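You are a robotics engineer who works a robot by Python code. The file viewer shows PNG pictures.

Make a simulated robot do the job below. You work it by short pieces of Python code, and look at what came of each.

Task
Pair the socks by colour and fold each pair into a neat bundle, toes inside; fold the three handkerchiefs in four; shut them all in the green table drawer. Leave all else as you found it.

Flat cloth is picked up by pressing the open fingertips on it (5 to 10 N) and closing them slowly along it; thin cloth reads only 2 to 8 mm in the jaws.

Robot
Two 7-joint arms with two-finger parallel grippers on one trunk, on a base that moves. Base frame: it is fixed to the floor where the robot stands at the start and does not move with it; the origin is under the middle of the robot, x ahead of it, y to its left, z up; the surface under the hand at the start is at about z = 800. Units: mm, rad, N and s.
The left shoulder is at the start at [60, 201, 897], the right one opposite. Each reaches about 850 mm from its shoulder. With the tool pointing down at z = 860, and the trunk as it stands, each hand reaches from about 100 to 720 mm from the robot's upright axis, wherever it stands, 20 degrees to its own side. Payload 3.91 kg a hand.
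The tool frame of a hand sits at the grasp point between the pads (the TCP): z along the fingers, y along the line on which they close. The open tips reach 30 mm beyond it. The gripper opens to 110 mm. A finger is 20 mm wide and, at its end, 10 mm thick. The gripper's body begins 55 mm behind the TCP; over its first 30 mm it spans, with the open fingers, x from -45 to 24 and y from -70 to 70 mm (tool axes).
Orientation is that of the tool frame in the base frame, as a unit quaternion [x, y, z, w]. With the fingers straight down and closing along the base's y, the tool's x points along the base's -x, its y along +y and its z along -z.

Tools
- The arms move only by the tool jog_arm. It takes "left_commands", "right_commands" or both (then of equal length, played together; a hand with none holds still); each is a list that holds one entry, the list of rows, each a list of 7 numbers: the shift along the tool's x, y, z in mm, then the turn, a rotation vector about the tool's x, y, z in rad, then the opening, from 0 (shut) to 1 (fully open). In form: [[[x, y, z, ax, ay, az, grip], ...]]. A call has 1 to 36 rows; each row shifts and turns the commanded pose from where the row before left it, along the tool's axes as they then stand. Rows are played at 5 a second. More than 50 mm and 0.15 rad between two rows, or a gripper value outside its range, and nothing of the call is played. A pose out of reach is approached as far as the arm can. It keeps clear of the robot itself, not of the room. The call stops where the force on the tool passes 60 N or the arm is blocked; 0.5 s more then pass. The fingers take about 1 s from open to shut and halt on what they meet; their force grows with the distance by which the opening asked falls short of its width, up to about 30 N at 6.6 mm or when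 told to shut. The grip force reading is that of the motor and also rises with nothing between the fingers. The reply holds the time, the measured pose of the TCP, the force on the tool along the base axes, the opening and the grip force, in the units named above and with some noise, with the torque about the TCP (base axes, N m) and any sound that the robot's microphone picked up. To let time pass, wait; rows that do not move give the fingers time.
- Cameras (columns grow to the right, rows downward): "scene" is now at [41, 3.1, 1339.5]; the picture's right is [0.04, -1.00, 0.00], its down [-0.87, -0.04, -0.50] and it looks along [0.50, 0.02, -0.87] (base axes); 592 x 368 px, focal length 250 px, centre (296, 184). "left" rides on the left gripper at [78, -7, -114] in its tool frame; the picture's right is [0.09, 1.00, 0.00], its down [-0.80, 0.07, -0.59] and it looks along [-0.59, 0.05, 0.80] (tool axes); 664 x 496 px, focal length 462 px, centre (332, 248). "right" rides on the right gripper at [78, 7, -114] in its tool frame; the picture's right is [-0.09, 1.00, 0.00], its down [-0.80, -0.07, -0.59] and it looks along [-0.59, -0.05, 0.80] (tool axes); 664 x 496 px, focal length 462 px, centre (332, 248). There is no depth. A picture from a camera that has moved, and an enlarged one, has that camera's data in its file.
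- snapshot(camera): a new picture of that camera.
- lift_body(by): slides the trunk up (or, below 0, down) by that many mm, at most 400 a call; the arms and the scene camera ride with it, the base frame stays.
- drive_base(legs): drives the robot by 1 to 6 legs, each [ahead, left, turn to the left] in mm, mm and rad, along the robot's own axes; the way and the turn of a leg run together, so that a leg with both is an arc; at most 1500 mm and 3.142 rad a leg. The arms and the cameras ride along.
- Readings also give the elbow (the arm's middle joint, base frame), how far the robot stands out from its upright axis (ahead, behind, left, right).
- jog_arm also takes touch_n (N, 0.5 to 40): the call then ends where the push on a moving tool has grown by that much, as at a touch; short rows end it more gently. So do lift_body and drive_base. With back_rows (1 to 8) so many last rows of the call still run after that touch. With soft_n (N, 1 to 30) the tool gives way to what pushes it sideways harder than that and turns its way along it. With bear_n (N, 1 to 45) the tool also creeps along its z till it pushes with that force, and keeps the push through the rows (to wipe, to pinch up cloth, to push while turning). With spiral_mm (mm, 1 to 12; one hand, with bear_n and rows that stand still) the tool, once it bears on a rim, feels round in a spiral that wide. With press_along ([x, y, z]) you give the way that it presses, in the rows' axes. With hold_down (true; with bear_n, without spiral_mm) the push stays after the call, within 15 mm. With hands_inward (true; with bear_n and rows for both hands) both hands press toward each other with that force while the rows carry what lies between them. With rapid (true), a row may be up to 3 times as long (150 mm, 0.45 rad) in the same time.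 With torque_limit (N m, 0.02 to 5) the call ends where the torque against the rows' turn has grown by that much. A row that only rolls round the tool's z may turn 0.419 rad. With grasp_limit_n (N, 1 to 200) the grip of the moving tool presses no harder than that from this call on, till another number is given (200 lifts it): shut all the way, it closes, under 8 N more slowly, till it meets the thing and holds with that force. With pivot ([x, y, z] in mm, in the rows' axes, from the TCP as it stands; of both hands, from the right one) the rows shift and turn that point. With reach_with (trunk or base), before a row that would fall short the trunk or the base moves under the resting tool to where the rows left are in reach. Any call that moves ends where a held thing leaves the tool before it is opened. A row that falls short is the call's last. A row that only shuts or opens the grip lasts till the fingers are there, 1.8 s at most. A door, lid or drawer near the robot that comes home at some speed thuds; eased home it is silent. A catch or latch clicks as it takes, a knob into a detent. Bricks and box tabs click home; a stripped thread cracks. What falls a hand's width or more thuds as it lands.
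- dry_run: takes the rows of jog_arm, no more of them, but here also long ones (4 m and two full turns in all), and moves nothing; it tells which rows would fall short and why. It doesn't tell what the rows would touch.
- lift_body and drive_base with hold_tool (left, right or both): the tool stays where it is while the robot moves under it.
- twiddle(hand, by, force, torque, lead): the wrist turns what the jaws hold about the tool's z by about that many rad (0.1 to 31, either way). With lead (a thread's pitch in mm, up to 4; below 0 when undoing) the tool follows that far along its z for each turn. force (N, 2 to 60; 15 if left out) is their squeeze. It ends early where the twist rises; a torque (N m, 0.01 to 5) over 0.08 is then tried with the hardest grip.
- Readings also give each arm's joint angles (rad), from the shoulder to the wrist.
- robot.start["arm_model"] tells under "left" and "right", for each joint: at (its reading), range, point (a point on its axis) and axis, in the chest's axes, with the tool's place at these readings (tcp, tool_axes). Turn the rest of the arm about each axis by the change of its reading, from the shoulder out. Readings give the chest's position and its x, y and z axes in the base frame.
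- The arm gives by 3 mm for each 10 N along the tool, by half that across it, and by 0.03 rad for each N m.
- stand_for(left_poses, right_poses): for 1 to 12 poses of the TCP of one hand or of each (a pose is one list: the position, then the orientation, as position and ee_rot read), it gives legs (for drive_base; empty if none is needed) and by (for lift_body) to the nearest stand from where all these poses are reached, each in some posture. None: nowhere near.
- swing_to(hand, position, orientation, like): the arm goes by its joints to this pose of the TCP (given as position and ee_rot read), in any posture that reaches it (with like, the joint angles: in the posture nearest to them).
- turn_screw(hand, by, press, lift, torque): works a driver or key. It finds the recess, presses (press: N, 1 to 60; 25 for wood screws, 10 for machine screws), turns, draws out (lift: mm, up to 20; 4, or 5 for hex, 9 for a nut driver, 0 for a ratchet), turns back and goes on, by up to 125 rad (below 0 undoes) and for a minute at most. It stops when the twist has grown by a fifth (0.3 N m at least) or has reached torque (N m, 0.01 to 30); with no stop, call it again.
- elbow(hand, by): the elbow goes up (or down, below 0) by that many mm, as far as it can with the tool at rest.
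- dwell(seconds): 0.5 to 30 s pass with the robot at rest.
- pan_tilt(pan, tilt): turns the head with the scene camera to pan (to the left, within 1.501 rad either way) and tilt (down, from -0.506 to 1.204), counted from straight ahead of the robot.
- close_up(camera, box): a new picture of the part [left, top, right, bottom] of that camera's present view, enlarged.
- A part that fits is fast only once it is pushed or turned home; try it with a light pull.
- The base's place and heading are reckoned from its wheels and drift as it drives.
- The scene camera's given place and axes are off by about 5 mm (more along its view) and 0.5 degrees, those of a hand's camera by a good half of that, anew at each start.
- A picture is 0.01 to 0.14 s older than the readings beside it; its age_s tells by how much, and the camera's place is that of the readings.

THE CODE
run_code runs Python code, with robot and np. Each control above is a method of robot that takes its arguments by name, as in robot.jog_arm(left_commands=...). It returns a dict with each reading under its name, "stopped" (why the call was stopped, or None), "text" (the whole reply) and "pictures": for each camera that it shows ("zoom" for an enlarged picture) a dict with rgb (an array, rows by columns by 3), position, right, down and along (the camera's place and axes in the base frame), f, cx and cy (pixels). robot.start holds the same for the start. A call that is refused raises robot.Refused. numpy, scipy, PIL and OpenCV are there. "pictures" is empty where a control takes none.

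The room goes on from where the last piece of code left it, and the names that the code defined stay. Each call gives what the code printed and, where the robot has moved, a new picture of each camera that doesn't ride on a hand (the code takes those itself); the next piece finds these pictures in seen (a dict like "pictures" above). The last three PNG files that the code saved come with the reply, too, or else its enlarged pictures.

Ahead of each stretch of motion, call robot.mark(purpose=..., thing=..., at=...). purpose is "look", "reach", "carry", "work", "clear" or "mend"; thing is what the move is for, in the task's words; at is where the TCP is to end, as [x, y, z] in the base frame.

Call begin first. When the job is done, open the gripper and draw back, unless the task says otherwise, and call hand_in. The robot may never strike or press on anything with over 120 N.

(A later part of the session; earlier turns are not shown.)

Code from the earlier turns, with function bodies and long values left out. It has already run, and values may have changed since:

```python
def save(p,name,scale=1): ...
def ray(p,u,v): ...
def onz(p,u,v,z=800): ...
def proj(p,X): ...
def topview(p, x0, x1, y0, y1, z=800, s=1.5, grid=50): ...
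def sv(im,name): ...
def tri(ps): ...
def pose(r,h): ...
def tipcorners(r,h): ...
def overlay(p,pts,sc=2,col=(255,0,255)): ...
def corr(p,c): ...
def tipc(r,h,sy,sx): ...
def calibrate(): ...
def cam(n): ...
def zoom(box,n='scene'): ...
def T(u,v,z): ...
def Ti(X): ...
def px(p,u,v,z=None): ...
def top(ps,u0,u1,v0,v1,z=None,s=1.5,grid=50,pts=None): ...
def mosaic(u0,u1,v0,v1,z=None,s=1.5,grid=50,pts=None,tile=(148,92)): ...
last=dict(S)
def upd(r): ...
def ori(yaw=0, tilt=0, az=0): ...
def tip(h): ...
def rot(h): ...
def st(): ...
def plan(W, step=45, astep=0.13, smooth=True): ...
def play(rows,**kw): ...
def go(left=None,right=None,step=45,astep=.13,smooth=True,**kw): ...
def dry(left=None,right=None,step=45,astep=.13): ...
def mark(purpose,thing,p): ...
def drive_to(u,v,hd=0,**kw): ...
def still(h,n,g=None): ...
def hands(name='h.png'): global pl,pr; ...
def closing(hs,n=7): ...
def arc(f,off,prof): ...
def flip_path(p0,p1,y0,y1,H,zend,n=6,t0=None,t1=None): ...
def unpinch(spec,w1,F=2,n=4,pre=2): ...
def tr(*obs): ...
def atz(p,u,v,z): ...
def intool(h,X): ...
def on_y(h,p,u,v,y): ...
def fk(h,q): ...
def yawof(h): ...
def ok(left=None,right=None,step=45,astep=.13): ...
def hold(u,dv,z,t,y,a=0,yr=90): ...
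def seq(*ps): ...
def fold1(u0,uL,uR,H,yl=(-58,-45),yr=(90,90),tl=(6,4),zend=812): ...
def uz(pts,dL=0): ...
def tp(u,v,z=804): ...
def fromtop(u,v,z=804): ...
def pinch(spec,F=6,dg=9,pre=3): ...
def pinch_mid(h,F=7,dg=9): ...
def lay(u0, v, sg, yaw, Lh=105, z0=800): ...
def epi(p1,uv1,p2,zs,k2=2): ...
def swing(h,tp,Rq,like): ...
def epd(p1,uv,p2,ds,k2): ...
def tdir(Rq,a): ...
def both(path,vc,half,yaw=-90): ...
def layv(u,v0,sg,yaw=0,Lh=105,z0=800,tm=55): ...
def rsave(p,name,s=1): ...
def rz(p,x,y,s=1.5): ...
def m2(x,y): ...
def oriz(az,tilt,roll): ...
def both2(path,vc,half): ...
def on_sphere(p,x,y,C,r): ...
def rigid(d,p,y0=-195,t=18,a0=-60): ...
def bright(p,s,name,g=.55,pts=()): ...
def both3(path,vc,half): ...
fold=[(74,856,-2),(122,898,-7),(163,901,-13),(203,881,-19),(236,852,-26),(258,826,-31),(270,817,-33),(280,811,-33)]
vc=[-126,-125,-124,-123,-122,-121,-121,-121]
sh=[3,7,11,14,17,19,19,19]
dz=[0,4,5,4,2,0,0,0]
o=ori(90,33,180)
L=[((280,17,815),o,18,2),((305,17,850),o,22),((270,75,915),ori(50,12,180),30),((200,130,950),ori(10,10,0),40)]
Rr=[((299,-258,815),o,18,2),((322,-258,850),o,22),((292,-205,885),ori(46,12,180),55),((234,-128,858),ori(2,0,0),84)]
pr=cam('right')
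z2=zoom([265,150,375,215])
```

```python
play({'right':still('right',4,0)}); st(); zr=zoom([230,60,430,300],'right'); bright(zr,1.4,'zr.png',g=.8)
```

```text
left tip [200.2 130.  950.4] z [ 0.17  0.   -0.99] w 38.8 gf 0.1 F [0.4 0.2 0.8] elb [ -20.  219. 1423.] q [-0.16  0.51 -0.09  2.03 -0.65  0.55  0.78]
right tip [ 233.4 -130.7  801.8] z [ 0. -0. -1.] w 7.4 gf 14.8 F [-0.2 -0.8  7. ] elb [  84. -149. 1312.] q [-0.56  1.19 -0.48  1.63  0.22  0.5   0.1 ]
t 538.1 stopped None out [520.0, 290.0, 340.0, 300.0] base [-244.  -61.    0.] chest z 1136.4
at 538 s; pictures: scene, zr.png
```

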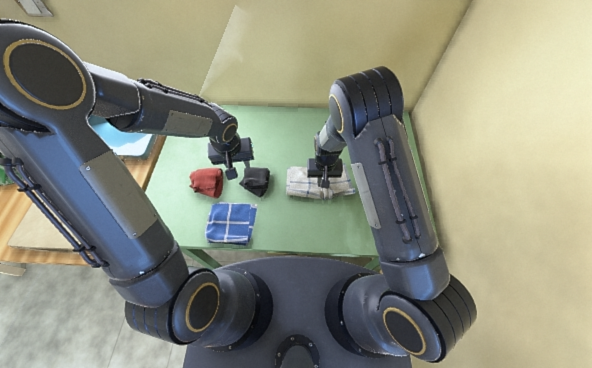

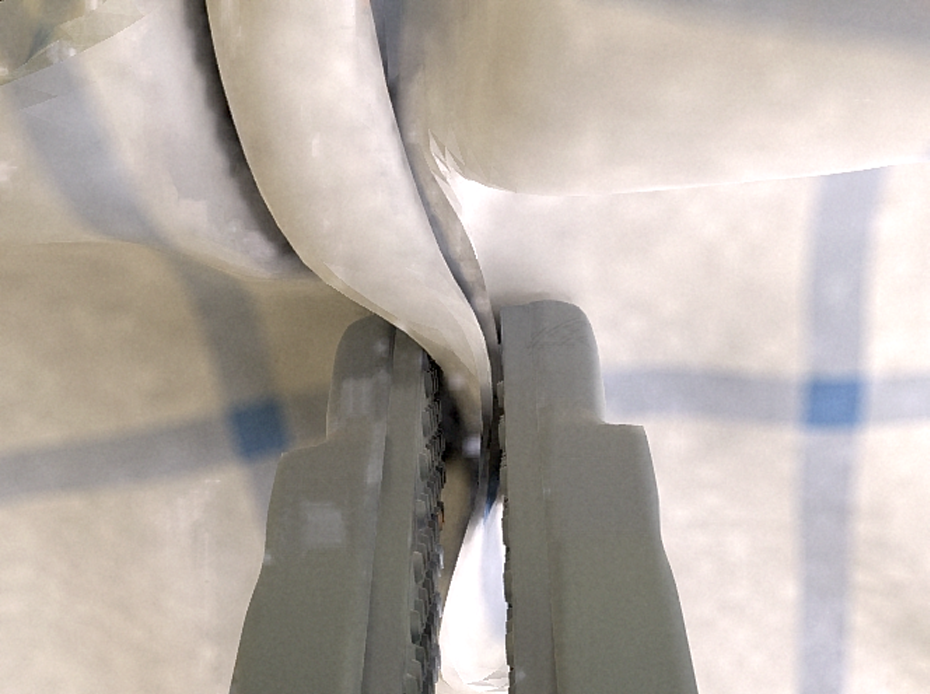

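```python
play({'right':still('right',2,12)+still('right',5,0)}); st(); zr=zoom([230,60,430,300],'right'); bright(zr,1.4,'zr.png',g=.8); z2=zoom([265,150,375,215]); save(z2,'z2.png',1.5)
```

```text
left tip [200.3 130.  950.3] z [ 0.17  0.   -0.99] w 38.8 gf 0.1 F [0.4 0.2 0.8] elb [ -20.  219. 1423.] q [-0.16  0.51 -0.09  2.03 -0.65  0.55  0.78]
right tip [ 233.5 -130.7  802.1] z [-0.   -0.01 -1.  ] w 2.8 gf 29.8 F [ 0.5 -0.5  1.8] elb [  83. -148. 1312.] q [-0.56  1.19 -0.48  1.63  0.22  0.5   0.1 ]
t 545.6 stopped None out [520.0, 290.0, 340.0, 300.0] base [-244.  -61.    0.] chest z 1136.3
at 546 s; pictures: scene, zr.png, z2.png
```

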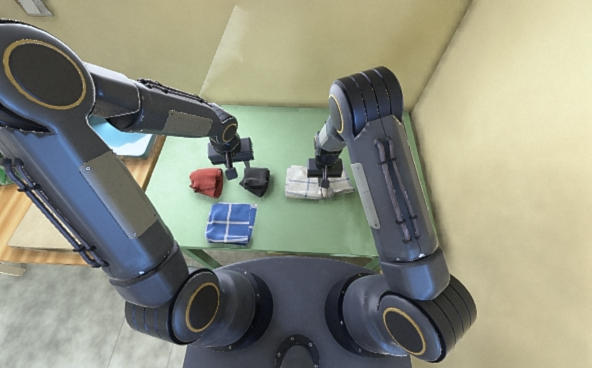

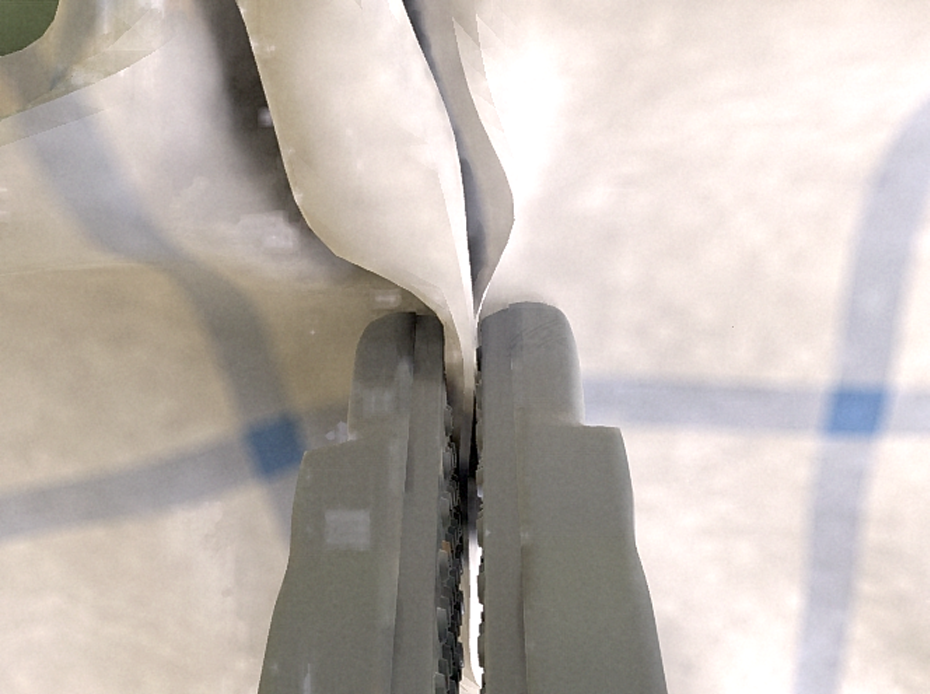

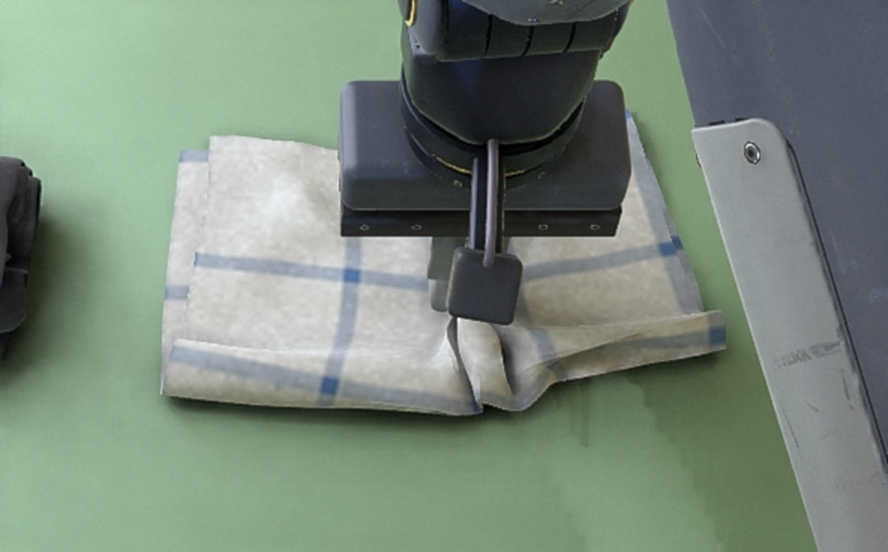

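```python
go(right=[((233,-130.5,848),None,None,3)]); st(); pr=cam('right'); save(pr,'pr.png'); z2=zoom([265,145,375,215]); save(z2,'z2.png',1.5); pl=cam('left'); save(pl,'pl.png')
```

```text
left tip [200.5 130.1 950.3] z [ 0.17  0.   -0.99] w 38.8 gf 0.1 F [0.4 0.2 0.9] elb [ -20.  219. 1423.] q [-0.16  0.51 -0.09  2.03 -0.65  0.55  0.78]
right tip [ 232.4 -130.2  844.8] z [-0. -0. -1.] w 2.8 gf 30.1 F [ 0.6  0.2 -0.8] elb [  64. -156. 1343.] q [-0.6   1.09 -0.5   1.67  0.2   0.58  0.11]
t 546.8 stopped None out [520.0, 290.0, 340.0, 300.0] base [-244.  -61.    0.] chest z 1136.3
at 547 s; pictures: scene, pr.png, z2.png, pl.png
```

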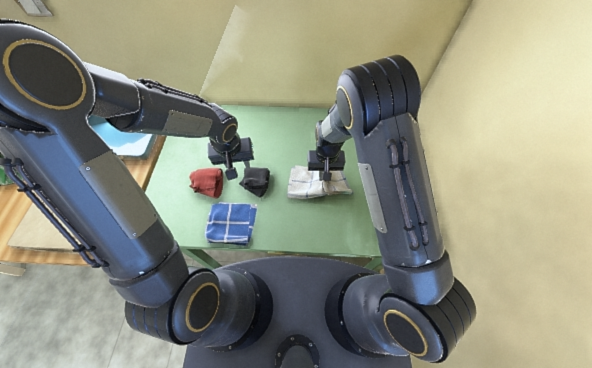

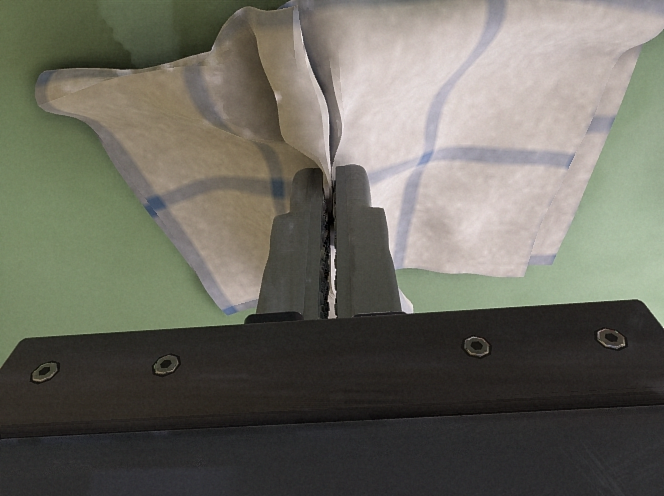

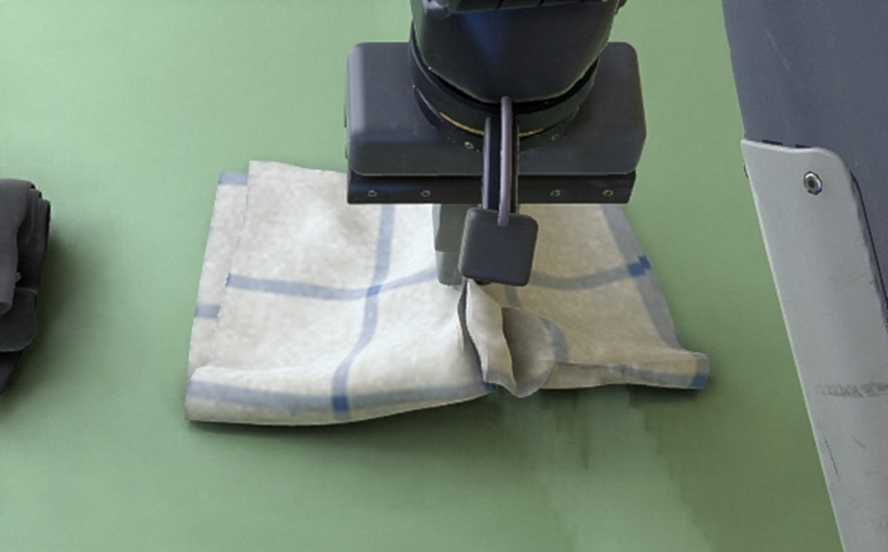

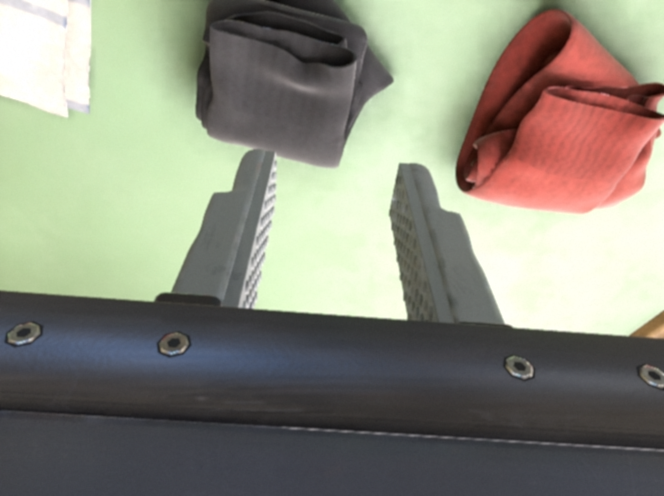

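```python
go(right=[((233,-130.5,885),None,None,2)]); st(); pr=cam('right'); save(pr,'pr.png'); z2=zoom([265,140,375,215]); save(z2,'z2.png',1.5)
```

```text
left tip [200.4 130.  950.3] z [ 0.17  0.   -0.99] w 38.8 gf 0.1 F [0.4 0.2 0.8] elb [ -20.  219. 1423.] q [-0.16  0.51 -0.09  2.03 -0.65  0.55  0.78]
right tip [ 232.8 -131.2  885.1] z [-0. -0. -1.] w 2.8 gf 30.2 F [ 0.8 -0.1 -0.5] elb [  43. -162. 1368.] q [-0.65  1.   -0.53  1.68  0.18  0.66  0.13]
t 547.8 stopped None out [530.0, 290.0, 340.0, 300.0] base [-244.  -61.    0.] chest z 1136.3
at 548 s; pictures: scene, pr.png, z2.png
```

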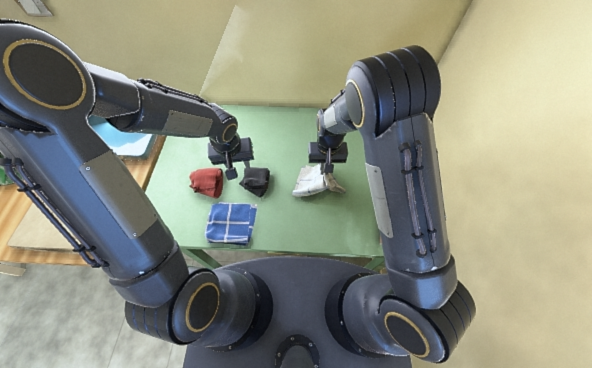

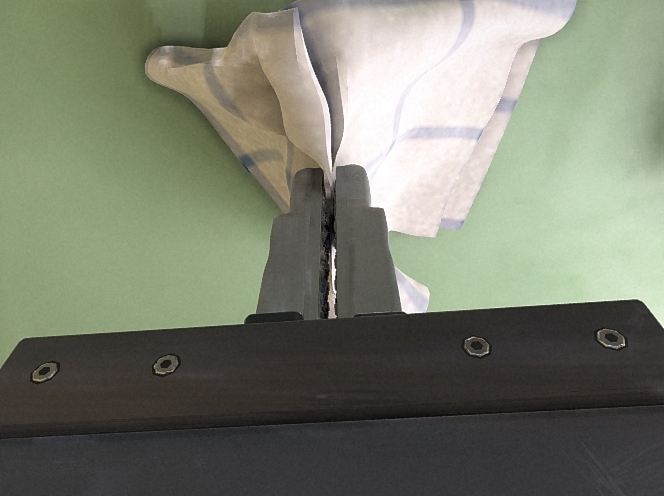

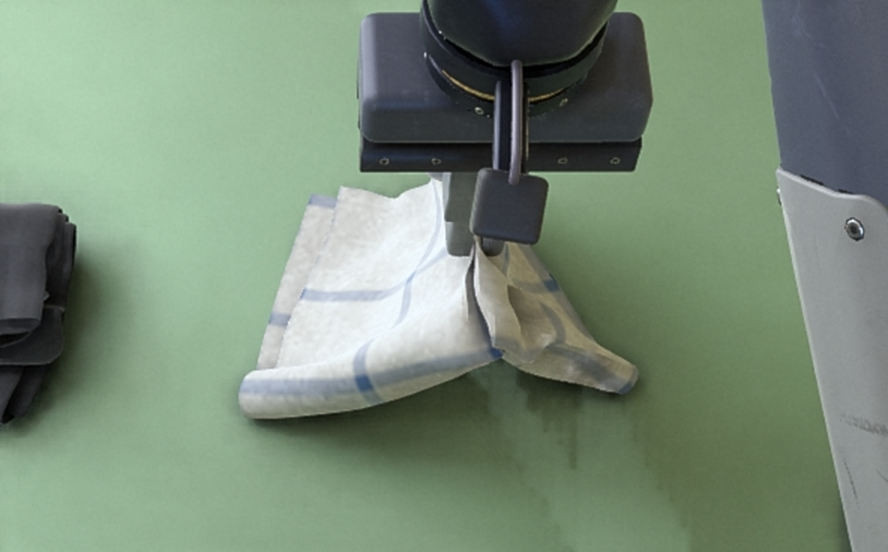

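```python
go(right=[((233,-131,930),None,None,2),((228,-140,965),None,None,2)]); st(); hands('h.png'); z2=zoom([275,130,385,215]); save(z2,'z2.png',1.5)
```

```text
left tip [200.4 130.  950.3] z [ 0.17  0.   -0.99] w 38.8 gf 0.0 F [0.5 0.2 0.8] elb [ -20.  219. 1423.] q [-0.16  0.51 -0.09  2.03 -0.65  0.55  0.78]
right tip [ 227.8 -140.3  965. ] z [-0. -0. -1.] w 2.8 gf 29.7 F [ 0.8  0.2 -0.6] elb [  -0. -185. 1411.] q [-0.74  0.82 -0.6   1.69  0.12  0.84  0.16]
t 549.1 stopped None out [520.0, 290.0, 340.0, 300.0] base [-244.  -61.    0.] chest z 1136.3
at 550 s; pictures: scene, h.png, z2.png
```

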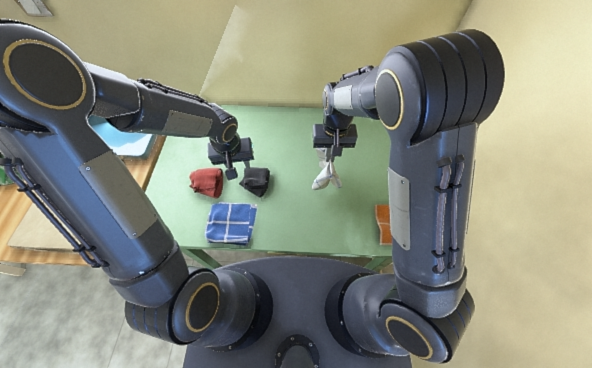

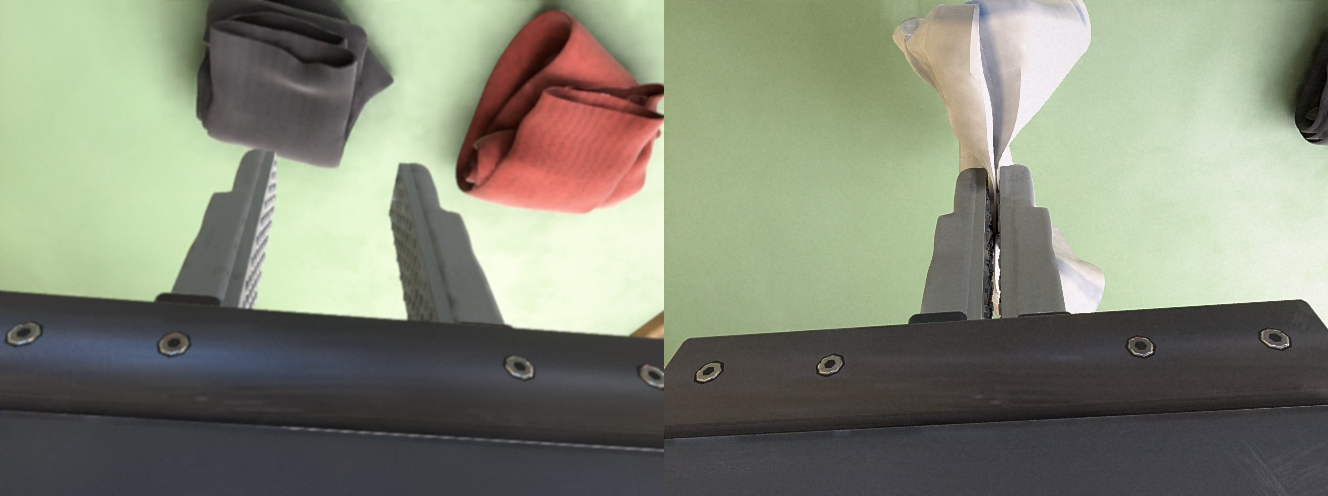

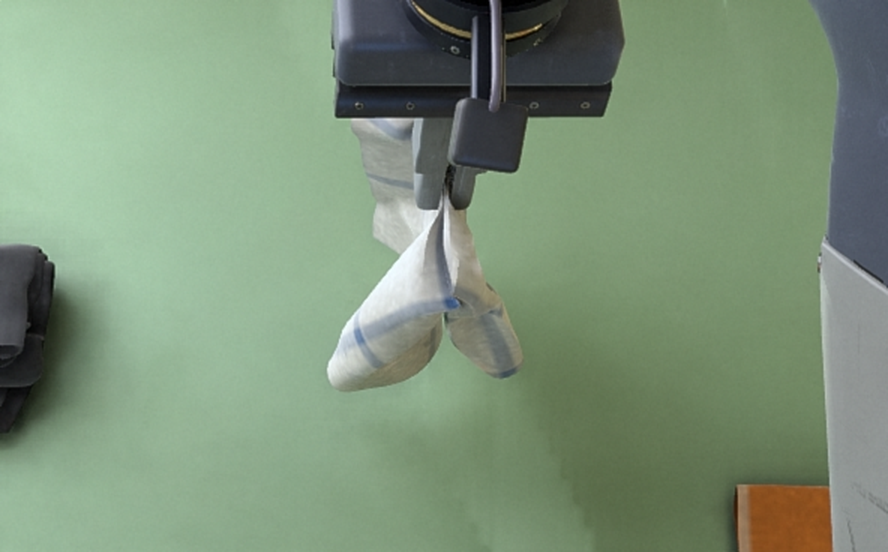

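```python
robot.mark(purpose='reach',thing='green table drawer',at=[float(x) for x in T(-10,30,730)])
drive_to(-505,-15); st(); hands('h.png'); sc=cam('scene'); z2=zoom([180,150,420,290]); save(z2,'z2.png',1.6)
```

```text
None
left tip [-60.4 178.6 950.4] z [ 0.17  0.   -0.99] w 38.8 gf 0.0 F [0.5 0.2 0.7] elb [-280.  267. 1423.] q [-0.16  0.51 -0.09  2.03 -0.65  0.55  0.78]
right tip [-31.5 -91.7 964.8] z [-0. -0. -1.] w 2.8 gf 29.7 F [ 0.6  0.1 -0.8] elb [-259. -137. 1411.] q [-0.74  0.82 -0.6   1.69  0.12  0.83  0.16]
t 551.9 stopped None out [520.0, 290.0, 340.0, 300.0] base [-502.  -13.    0.] chest z 1136.4
at 552 s; pictures: scene, h.png, z2.png
```

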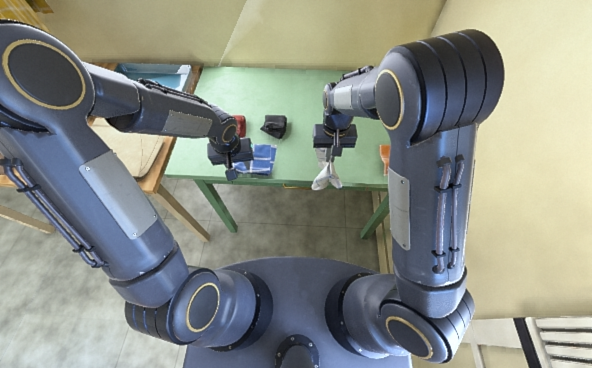

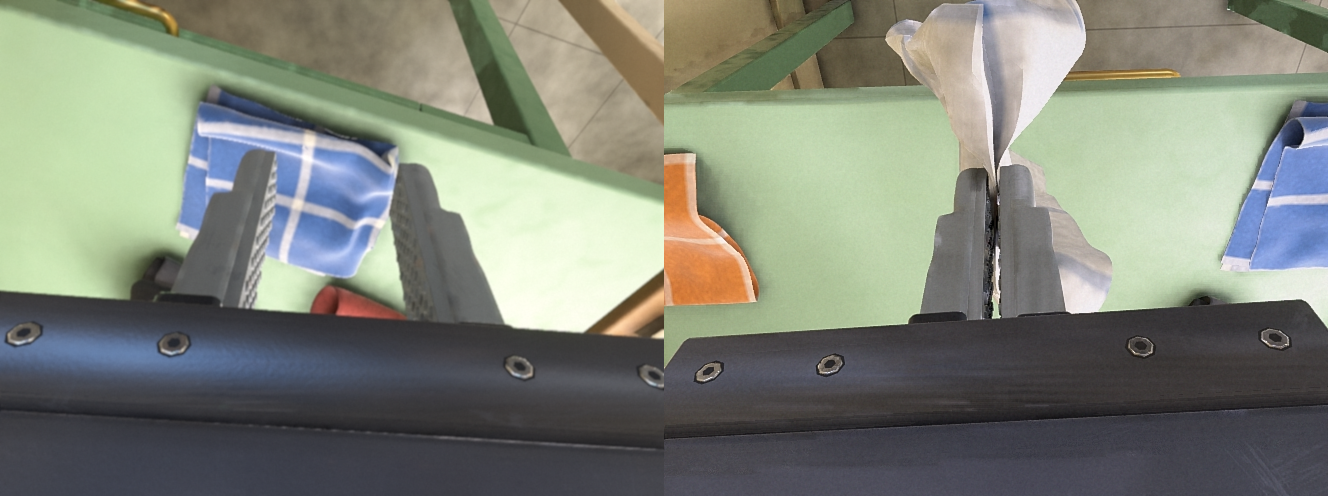

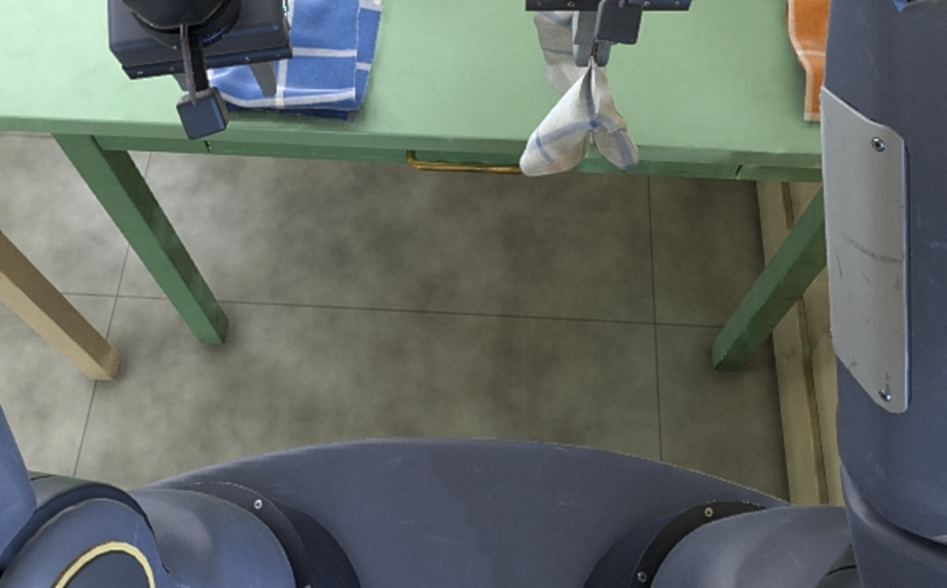

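```python
z2=zoom([265,170,345,205]); save(z2,'z2.png',1.5); zl=zoom([60,0,260,120],'left'); save(zl,'zl.png',1.2); zr=zoom([390,20,560,130],'right'); save(zr,'zr.png',1.2)
```

```text
at 553 s; pictures: z2.png, zl.png, zr.png
```

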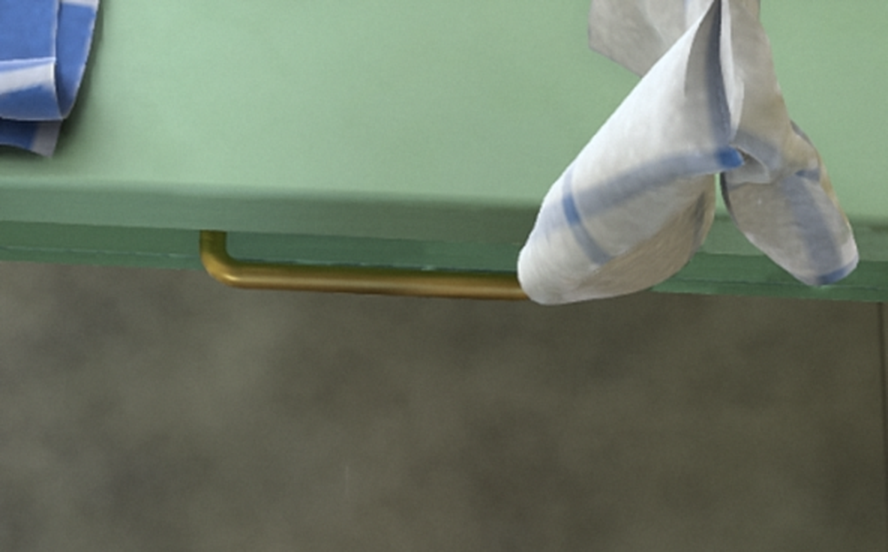

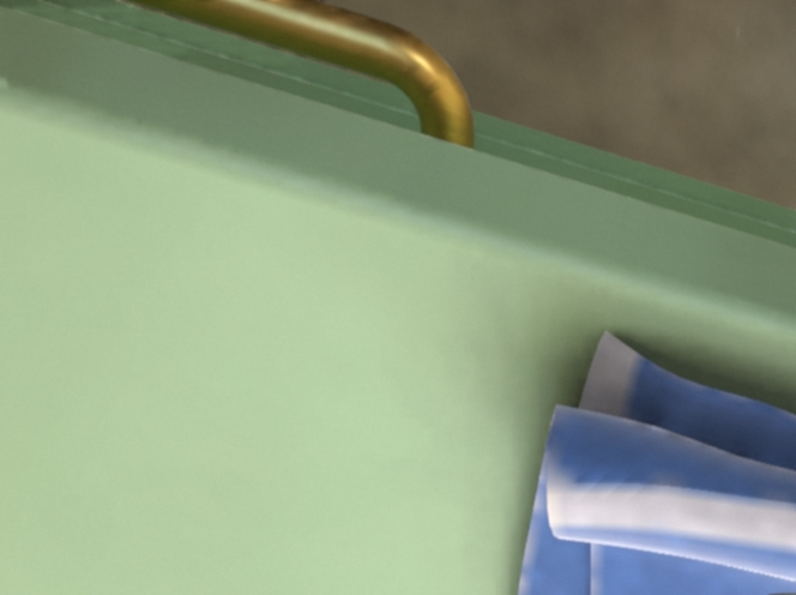

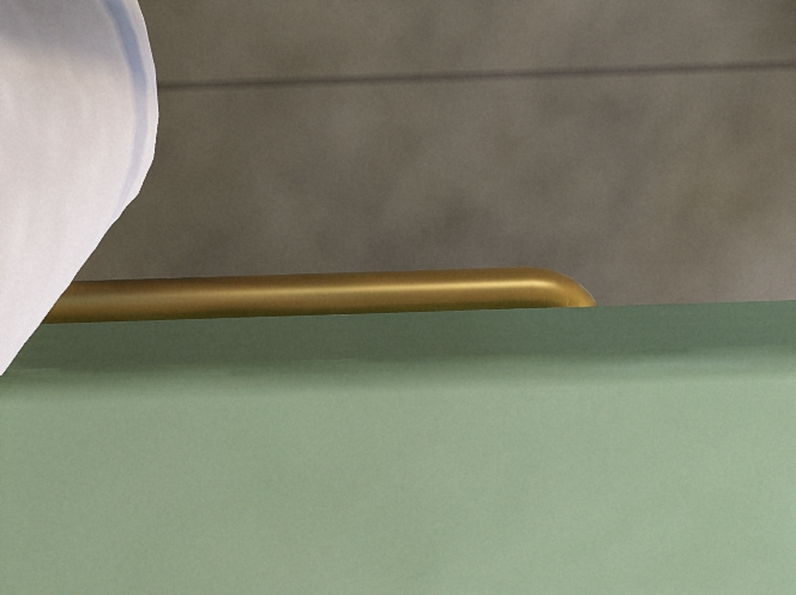

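```python
print(tr((z2,220/1.5,268/1.5),(zl,428/1.2,76/1.2),(zr,556/1.2,296/1.2)))
print(tr((zl,428/1.2,76/1.2),(zr,556/1.2,296/1.2)))
for zz in (720,730,740): print('bar',zz,px(z2,300/1.5,277/1.5,zz).round(1),px(z2,500/1.5,286/1.5,zz).round(1),px(zl,300/1.2,27/1.2,zz).round(1),px(zr,300/1.2,296/1.2,zz).round(1))
print('edge top',px(z2,100/1.5,186/1.5,800).round(1),px(z2,450/1.5,203/1.5,800).round(1),px(zl,300/1.2,185/1.2,800).round(1),px(zr,400/1.2,385/1.2,800).round(1))
for zz in (770,775,780): print('edge low',zz,px(z2,100/1.5,224/1.5,zz).round(1),px(zl,300/1.2,98/1.2,zz).round(1))
for zz in (690,700,710): print('front low',zz,px(z2,100/1.5,263/1.5,zz).round(1),px(zl,600/1.2,148/1.2,zz).round(1),'| seam',px(z2,100/1.5,253/1.5,zz).round(1),px(zl,600/1.2,175/1.2,zz).round(1))
print('blue corner',tr((z2,52/1.5,156/1.5),(zl,607/1.2,333/1.2)))
```

```text
(array([ 11.1,  55.7, 708.7]), [array([1.5, 1.8]), array([-0.3, -6.2]), array([ 4.7, 10.3])])
(array([ 11. ,  55.3, 707.7]), [array([-0.9, -8.8]), array([1.5, 8.6])])
bar 720 [  3.3  27.1 720. ] [  2.  -43.8 720. ] [  5.2  36.  720. ] [  3.2   5.9 720. ]
bar 730 [ -2.2  26.8 730. ] [ -3.4 -43.4 730. ] [7.00e-01 3.94e+01 7.30e+02] [3.0e-01 3.5e+00 7.3e+02]
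bar 740 [ -7.6  26.4 740. ] [ -8.9 -43.  740. ] [ -3.8  42.8 740. ] [ -2.7   1.  740. ]
edge top [ -8.4  91.1 800. ] [-11.1 -23.8 800. ] [ -7.3  62.7 800. ] [ -7.2   1.9 800. ]
edge low 770 [ -5.7  93.7 770. ] [ -6.   52.8 770. ]
edge low 775 [ -8.6  93.1 775. ] [ -8.4  54.5 775. ]
edge low 780 [-11.4  92.5 780. ] [-10.8  56.2 780. ]
front low 690 [ 23.1 102.2 690. ] [ 25.6  85.4 690. ] | seam [ 27.3 102.5 690. ] [ 31.2  85.8 690. ]
front low 700 [ 17.6 101.  700. ] [ 20.9  87.3 700. ] | seam [ 21.8 101.3 700. ] [ 26.4  87.7 700. ]
front low 710 [ 12.1  99.8 710. ] [ 16.3  89.2 710. ] | seam [ 16.2 100.1 710. ] [ 21.6  89.6 710. ]
blue corner (array([  5.9, 108.6, 794.9]), [array([ 0. , -0.4]), array([ 0.3, -1.1])])
at 553 s; pictures: none, as the robot has not moved
```

```python
BAR=np.array([7,12,715.])
def hp(u,t,d=12,yaw=-90,g=None,v=None):
    o=ori(yaw,t,0); return (np.array([u,BAR[1] if v is None else v,BAR[2]])+tdir(o,[0,0,d]),o,g)
for yaw in (-90,90):
    A=[((-110,100,870),ori(yaw*.5,30,0),36),hp(7,58,-55,yaw,32),hp(7,58,12,yaw,32)]
    print(yaw,'approach',ok(left=A))
    for ue,te in [(-243,10),(-223,10),(-203,10),(-183,12)]:
        P=[hp(-40,56,12,yaw),hp(-120,34,12,yaw),hp(ue,te,12,yaw)]
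        print('  ',ue,te,ok(left=A+P))
```

```text
-90 approach True
left hand would fall short: row 27 (row 27: the arm would meet the robot's body; short by 8.0 mm and 0.035 rad; the last pose is in reach with the trunk moved by -200.0 mm; with reach_with the robot looks for a place from which the rows are in reach)
   -243 10 False
   -223 10 True
   -203 10 True
   -183 12 True
90 approach True
left hand would fall short: row 25 (row 25: the arm would meet the robot's body; short by 9.0 mm and 0.035 rad; the last pose is in reach with the trunk moved by -200.0 mm; with reach_with the robot looks for a place from which the rows are in reach)
   -243 10 False
   -223 10 True
   -203 10 True
   -183 12 True
at 553 s; pictures: scene
```

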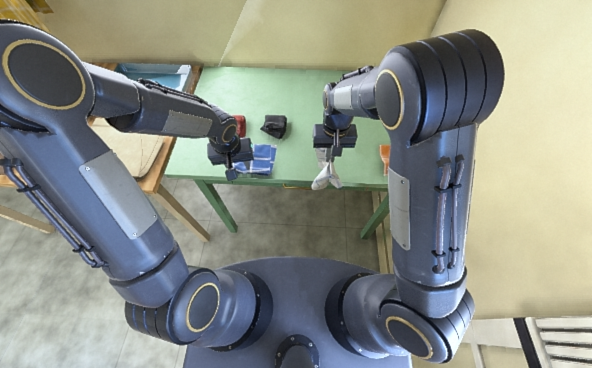

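```python
A=[((-110,100,870),ori(-45,30,0),36),hp(7,58,-45,-90,32)]
Rr=[((-15,-140,975),None,None),((0,-190,985),ori(0,0,0),None)]
if ok(left=A,right=Rr):
    mark('reach','green table drawer',hp(7,58)[0]); go(left=A,right=Rr); st(); hands('h.png')
    z2=zoom([255,165,355,225]); save(z2,'z2.png',1.5)
```

```text
left tip [-30.4  11.6 739.3] z [ 0.85 -0.   -0.53] w 32.8 gf 0.0 F [-0.5  0.2  0.7] elb [-314. -123. 1133.] q [-1.16  1.9  -0.58  1.87  0.72 -0.82 -0.93]
right tip [-1.000e-01 -1.899e+02  9.853e+02] z [-0. -0. -1.] w 2.8 gf 30.5 F [ 0.5  0.2 -0.6] elb [-249. -187. 1413.] q [-0.55  0.74 -0.64  1.62  0.08  0.91 -0.  ]
t 558.8 stopped None out [550.0, 290.0, 290.0, 300.0] base [-502.  -13.    0.] chest z 1136.2
at 559 s; pictures: scene, h.png, z2.png
```

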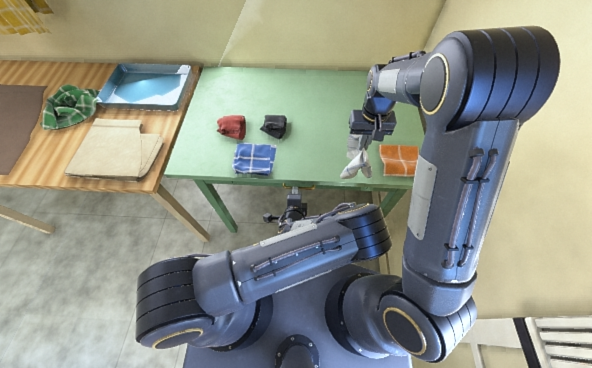

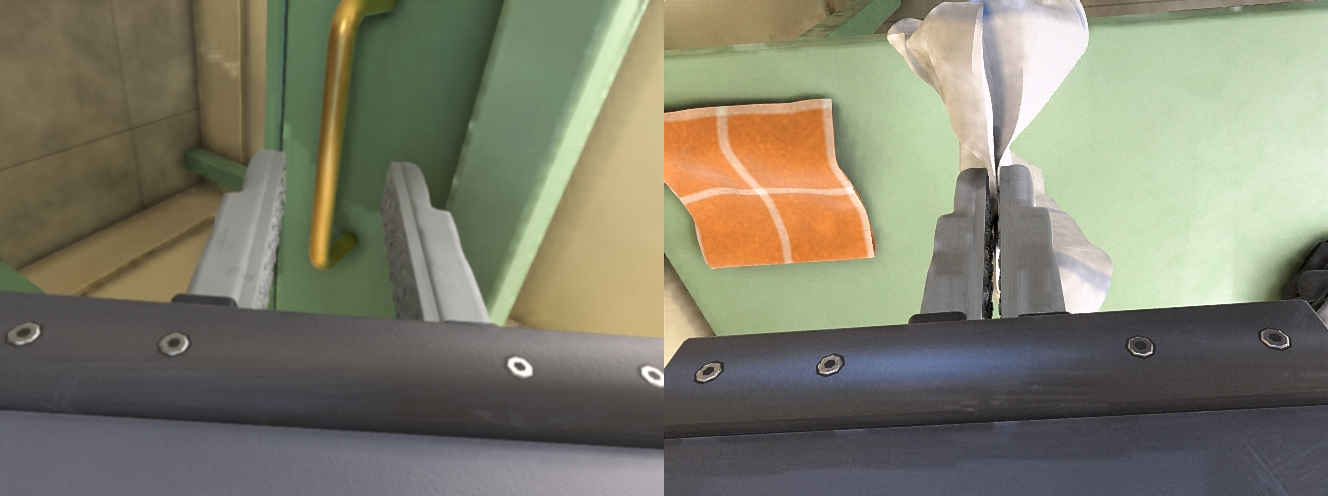

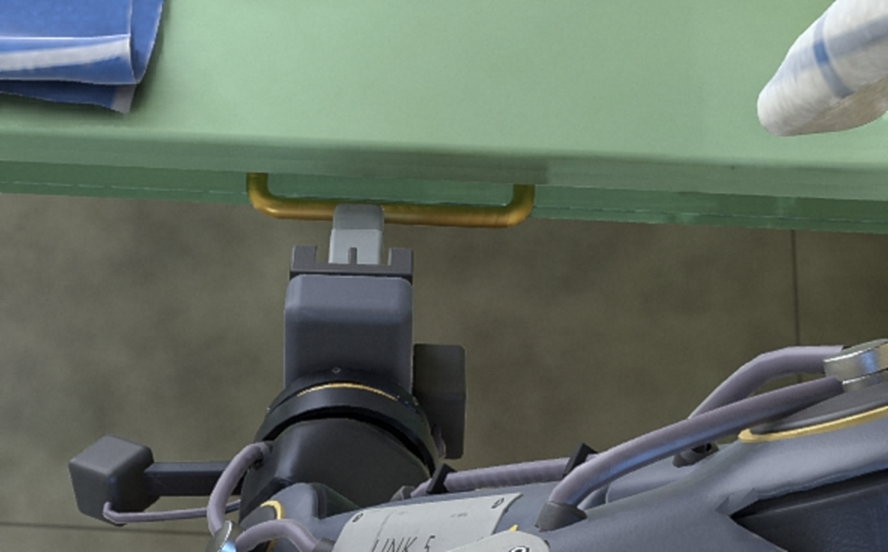

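```python
mark('reach','green table drawer',tip('left'))
r=upd(robot.lift_body(by=-200,hold_tool='both')); st(); hands('h.png')
z2=zoom([255,150,355,215]); save(z2,'z2.png',1.5)
```

```text
left tip [-30.3  11.2 739.5] z [ 0.85 -0.   -0.53] w 32.8 gf 0.1 F [-0.5  0.3  0.6] elb [-318. -123. 1132.] q [-1.19  1.8  -0.6   1.96  0.67 -0.81 -0.93]
right tip [-2.000e-01 -1.900e+02  9.854e+02] z [-0. -0. -1.] w 2.8 gf 30.2 F [ 0.6  0.2 -0.6] elb [-266. -192. 1388.] q [-0.59  0.68 -0.66  1.58  0.05  1.01  0.02]
t 560.8 stopped None out [550.0, 290.0, 290.0, 300.0] base [-502.  -13.    0.] chest z 1099.2
at 561 s; pictures: scene, h.png, z2.png
```

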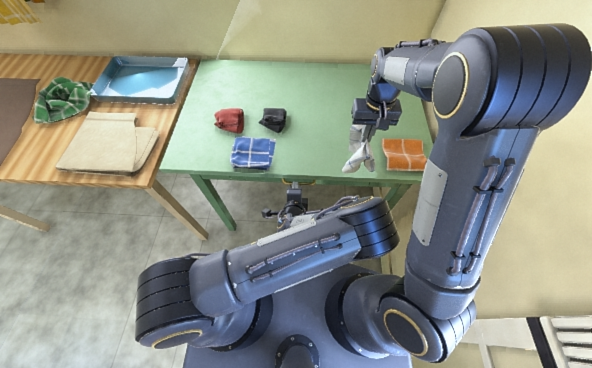

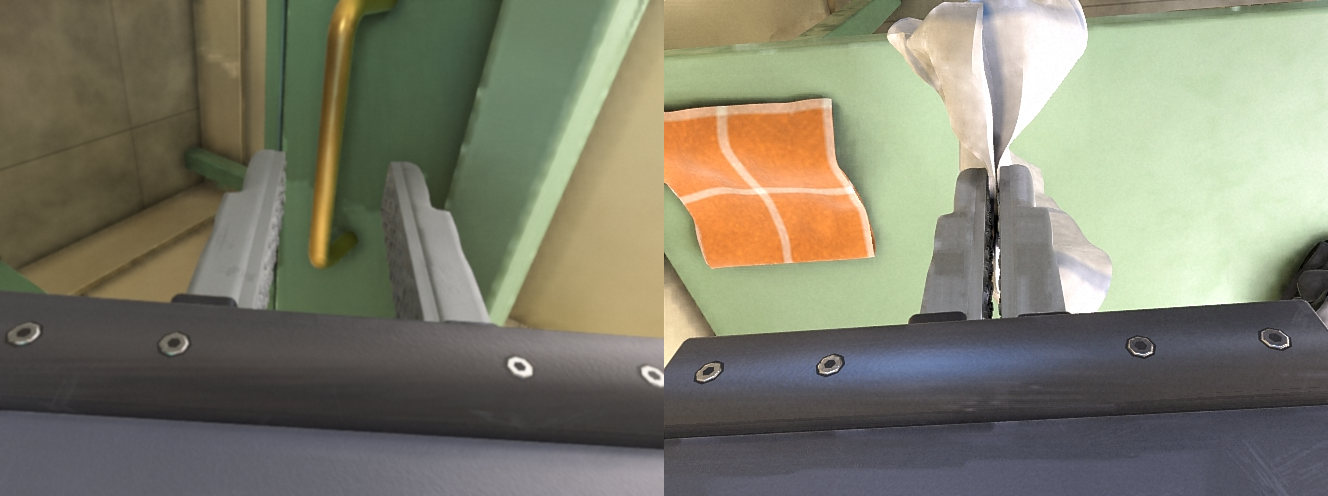

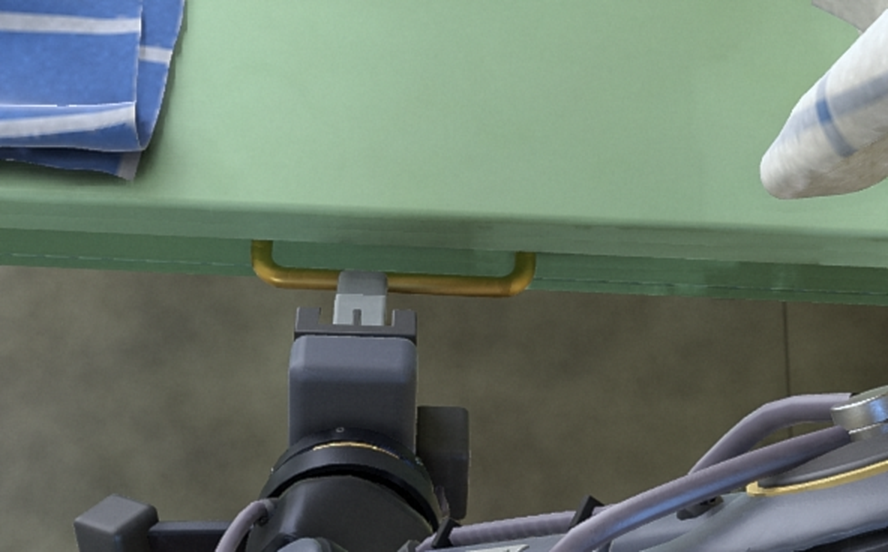

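```python
print(r['text'][-700:])
zl=zoom([250,0,450,290],'left'); save(zl,'zl.png',1.3)
print(tr((z2,268/1.5,272/1.5),(pl,345,12))); print(tr((z2,519/1.5,283/1.5),(pl,319,262)))
```

```text
]
left_elbow: [-3.0, -12.0, 1132.0]
left hand out of reach, approached as far as the arm can: row 1
right_position: [304.5, -118.1, 1015.4]
right_ee_rot: [0.063, 0.998, -0.001, -0.001]
right_ft_force: [0.6, 0.2, -0.6]
right_ft_torque: [-0.03, 0.08, 0.0]
right_grip_width: 2.8
right_gripper_force: 30.2
right_joint angles: [-0.593, 0.677, -0.665, 1.583, 0.052, 1.009, 0.016]
right_elbow: [40.0, -87.0, 1388.0]
trunk travel left (down, up): [-543.0, 47.0]
robot x, y, heading: [-171.3, 120.4, -0.123]
stands out: [550.0, 290.0, 290.0, 300.0]
chest position: [-169.3, 120.3, 1099.2]
chest axes: [[0.9923, -0.1238, -0.0018], [0.1238, 0.9923, 0.0008], [0.0017, -0.001, 1.0]]
head pan, tilt: [0.042, 1.047]
(array([  7.4,  54.6, 716.8]), [array([1.6, 0.7]), array([ 1.6, -3.3])])
(array([  5.2, -57.9, 717. ]), [array([0.5, 0.8]), array([ 1. , -0.9])])
at 561 s; pictures: zl.png
```

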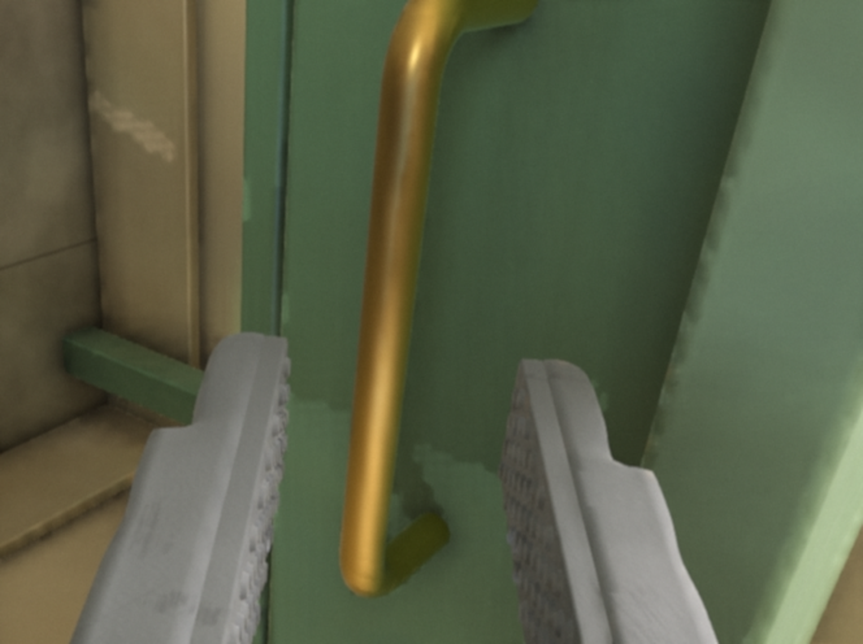

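```python
mark('mend','green table drawer',tip('left'))
r=upd(robot.elbow(hand='left',by=150)); st(); print(r['text'][:200] if r['stopped'] else '')
```

```text
left tip [-30.7  11.4 739.1] z [ 0.85 -0.   -0.53] w 32.8 gf 0.1 F [-0.4  0.3  0.6] elb [-224.  -59. 1168.] q [-0.87  1.64 -0.37  1.96  0.67 -1.05 -1.31]
right tip [-4.000e-01 -1.899e+02  9.849e+02] z [-0. -0. -1.] w 2.8 gf 29.8 F [ 0.6  0.3 -0.7] elb [-265. -192. 1388.] q [-0.59  0.68 -0.66  1.59  0.05  1.    0.01]
t 562.0 stopped None out [550.0, 290.0, 300.0, 300.0] base [-502.  -13.    0.] chest z 1100.1
at 562 s; pictures: scene
```

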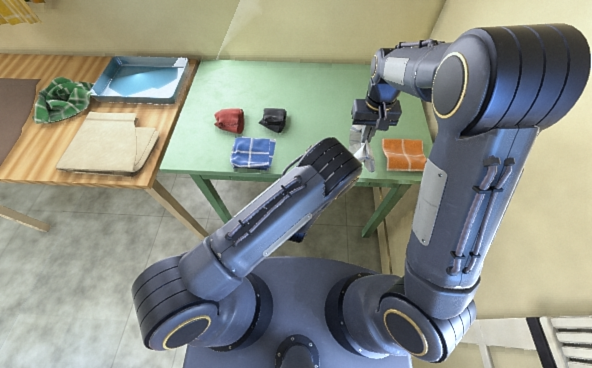

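```python
r=upd(robot.lift_body(by=-160,hold_tool='both')); st(); print([l for l in r['text'].split('\n') if 'reach' in l])
BAR=np.array([3.5,12,716.])
A=[hp(3.5,58,13,-90,30)]
for ue,te in [(-247,10),(-237,10),(-227,10)]:
    P=[hp(-45,56,13),hp(-125,34,13),hp(ue,te,13)]
    print('  ',ue,te,ok(left=A+P))
```

```text
left tip [-30.9  11.4 739.9] z [ 0.85 -0.   -0.53] w 32.8 gf 0.1 F [-0.4  0.2  0.7] elb [-290.   -4. 1171.] q [-1.04  1.11 -0.47  2.24  0.71 -0.83 -1.5 ]
right tip [-7.000e-01 -1.901e+02  9.861e+02] z [-0. -0. -1.] w 2.8 gf 30.2 F [ 0.7  0.2 -0.4] elb [-313. -209. 1252.] q [-0.71  0.53 -0.71  1.27 -0.02  1.48  0.07]
t 565.0 stopped None out [550.0, 290.0, 300.0, 300.0] base [-502.  -13.    0.] chest z 939.4
[]
   -247 10 True
   -237 10 True
   -227 10 True
at 565 s; pictures: scene
```

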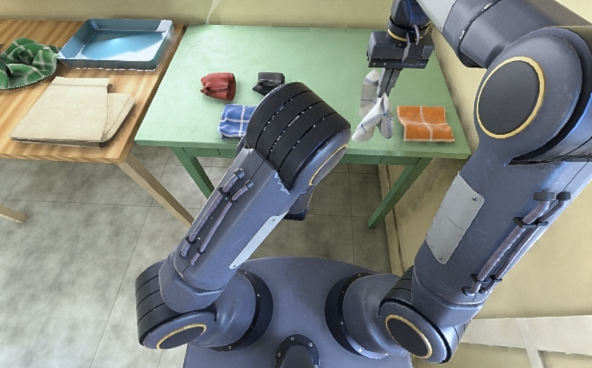

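```python
mark('reach','green table drawer',hp(3.5,58,13)[0])
r=go(left=[hp(3.5,58,-20,-90,27),hp(3.5,58,13,-90,27)],touch_n=6); st()
if not r['stopped']:
    go(left=[(None,None,12,2),(None,None,0,3)]); st()
pl=cam('left'); save(pl,'pl.png')
```

```text
left tip [ 14.6  11.5 708.1] z [ 0.85 -0.   -0.53] w 26.8 gf 0.2 F [-0.6  0.2  0.7] elb [-252.   -8. 1138.] q [-0.93  1.21 -0.48  2.08  0.63 -0.8  -1.48]
right tip [-7.000e-01 -1.901e+02  9.853e+02] z [-0. -0. -1.] w 2.8 gf 30.1 F [ 0.6  0.1 -0.6] elb [-313. -209. 1252.] q [-0.71  0.53 -0.71  1.28 -0.02  1.47  0.07]
t 568.2 stopped None out [550.0, 290.0, 300.0, 300.0] base [-502.  -13.    0.] chest z 939.5
left tip [ 15.7  11.6 709.8] z [ 0.85  0.   -0.52] w 9.8 gf 23.8 F [ 2.  -0.5  5.2] elb [-252.   -8. 1138.] q [-0.93  1.21 -0.48  2.08  0.63 -0.81 -1.48]
right tip [-6.000e-01 -1.901e+02  9.851e+02] z [-0. -0. -1.] w 2.8 gf 29.8 F [ 0.7  0.1 -0.4] elb [-313. -209. 1252.] q [-0.71  0.53 -0.71  1.28 -0.02  1.47  0.07]
t 570.1 stopped None out [550.0, 290.0, 300.0, 300.0] base [-502.  -13.    0.] chest z 939.5
at 570 s; pictures: scene, pl.png
```

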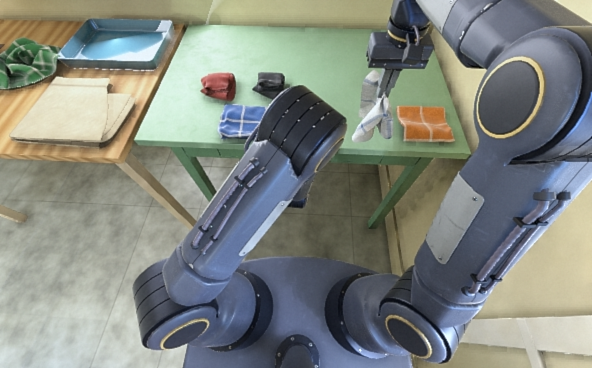

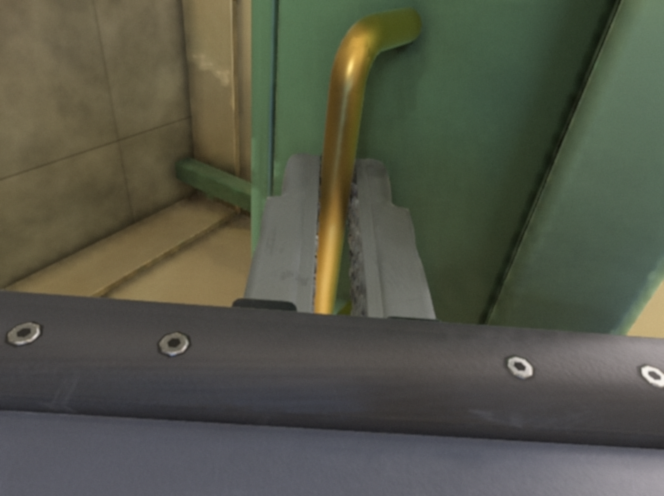

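```python
im=mosaic(-60,60,-520,520,z=800,s=1.2,grid=20); sv(im,'m.png')
za=zoom([135,135,205,160]); zb=zoom([405,140,475,170]); save(za,'za.png'); save(zb,'zb.png')
```

```text
at 570 s; pictures: m.png, za.png, zb.png
```

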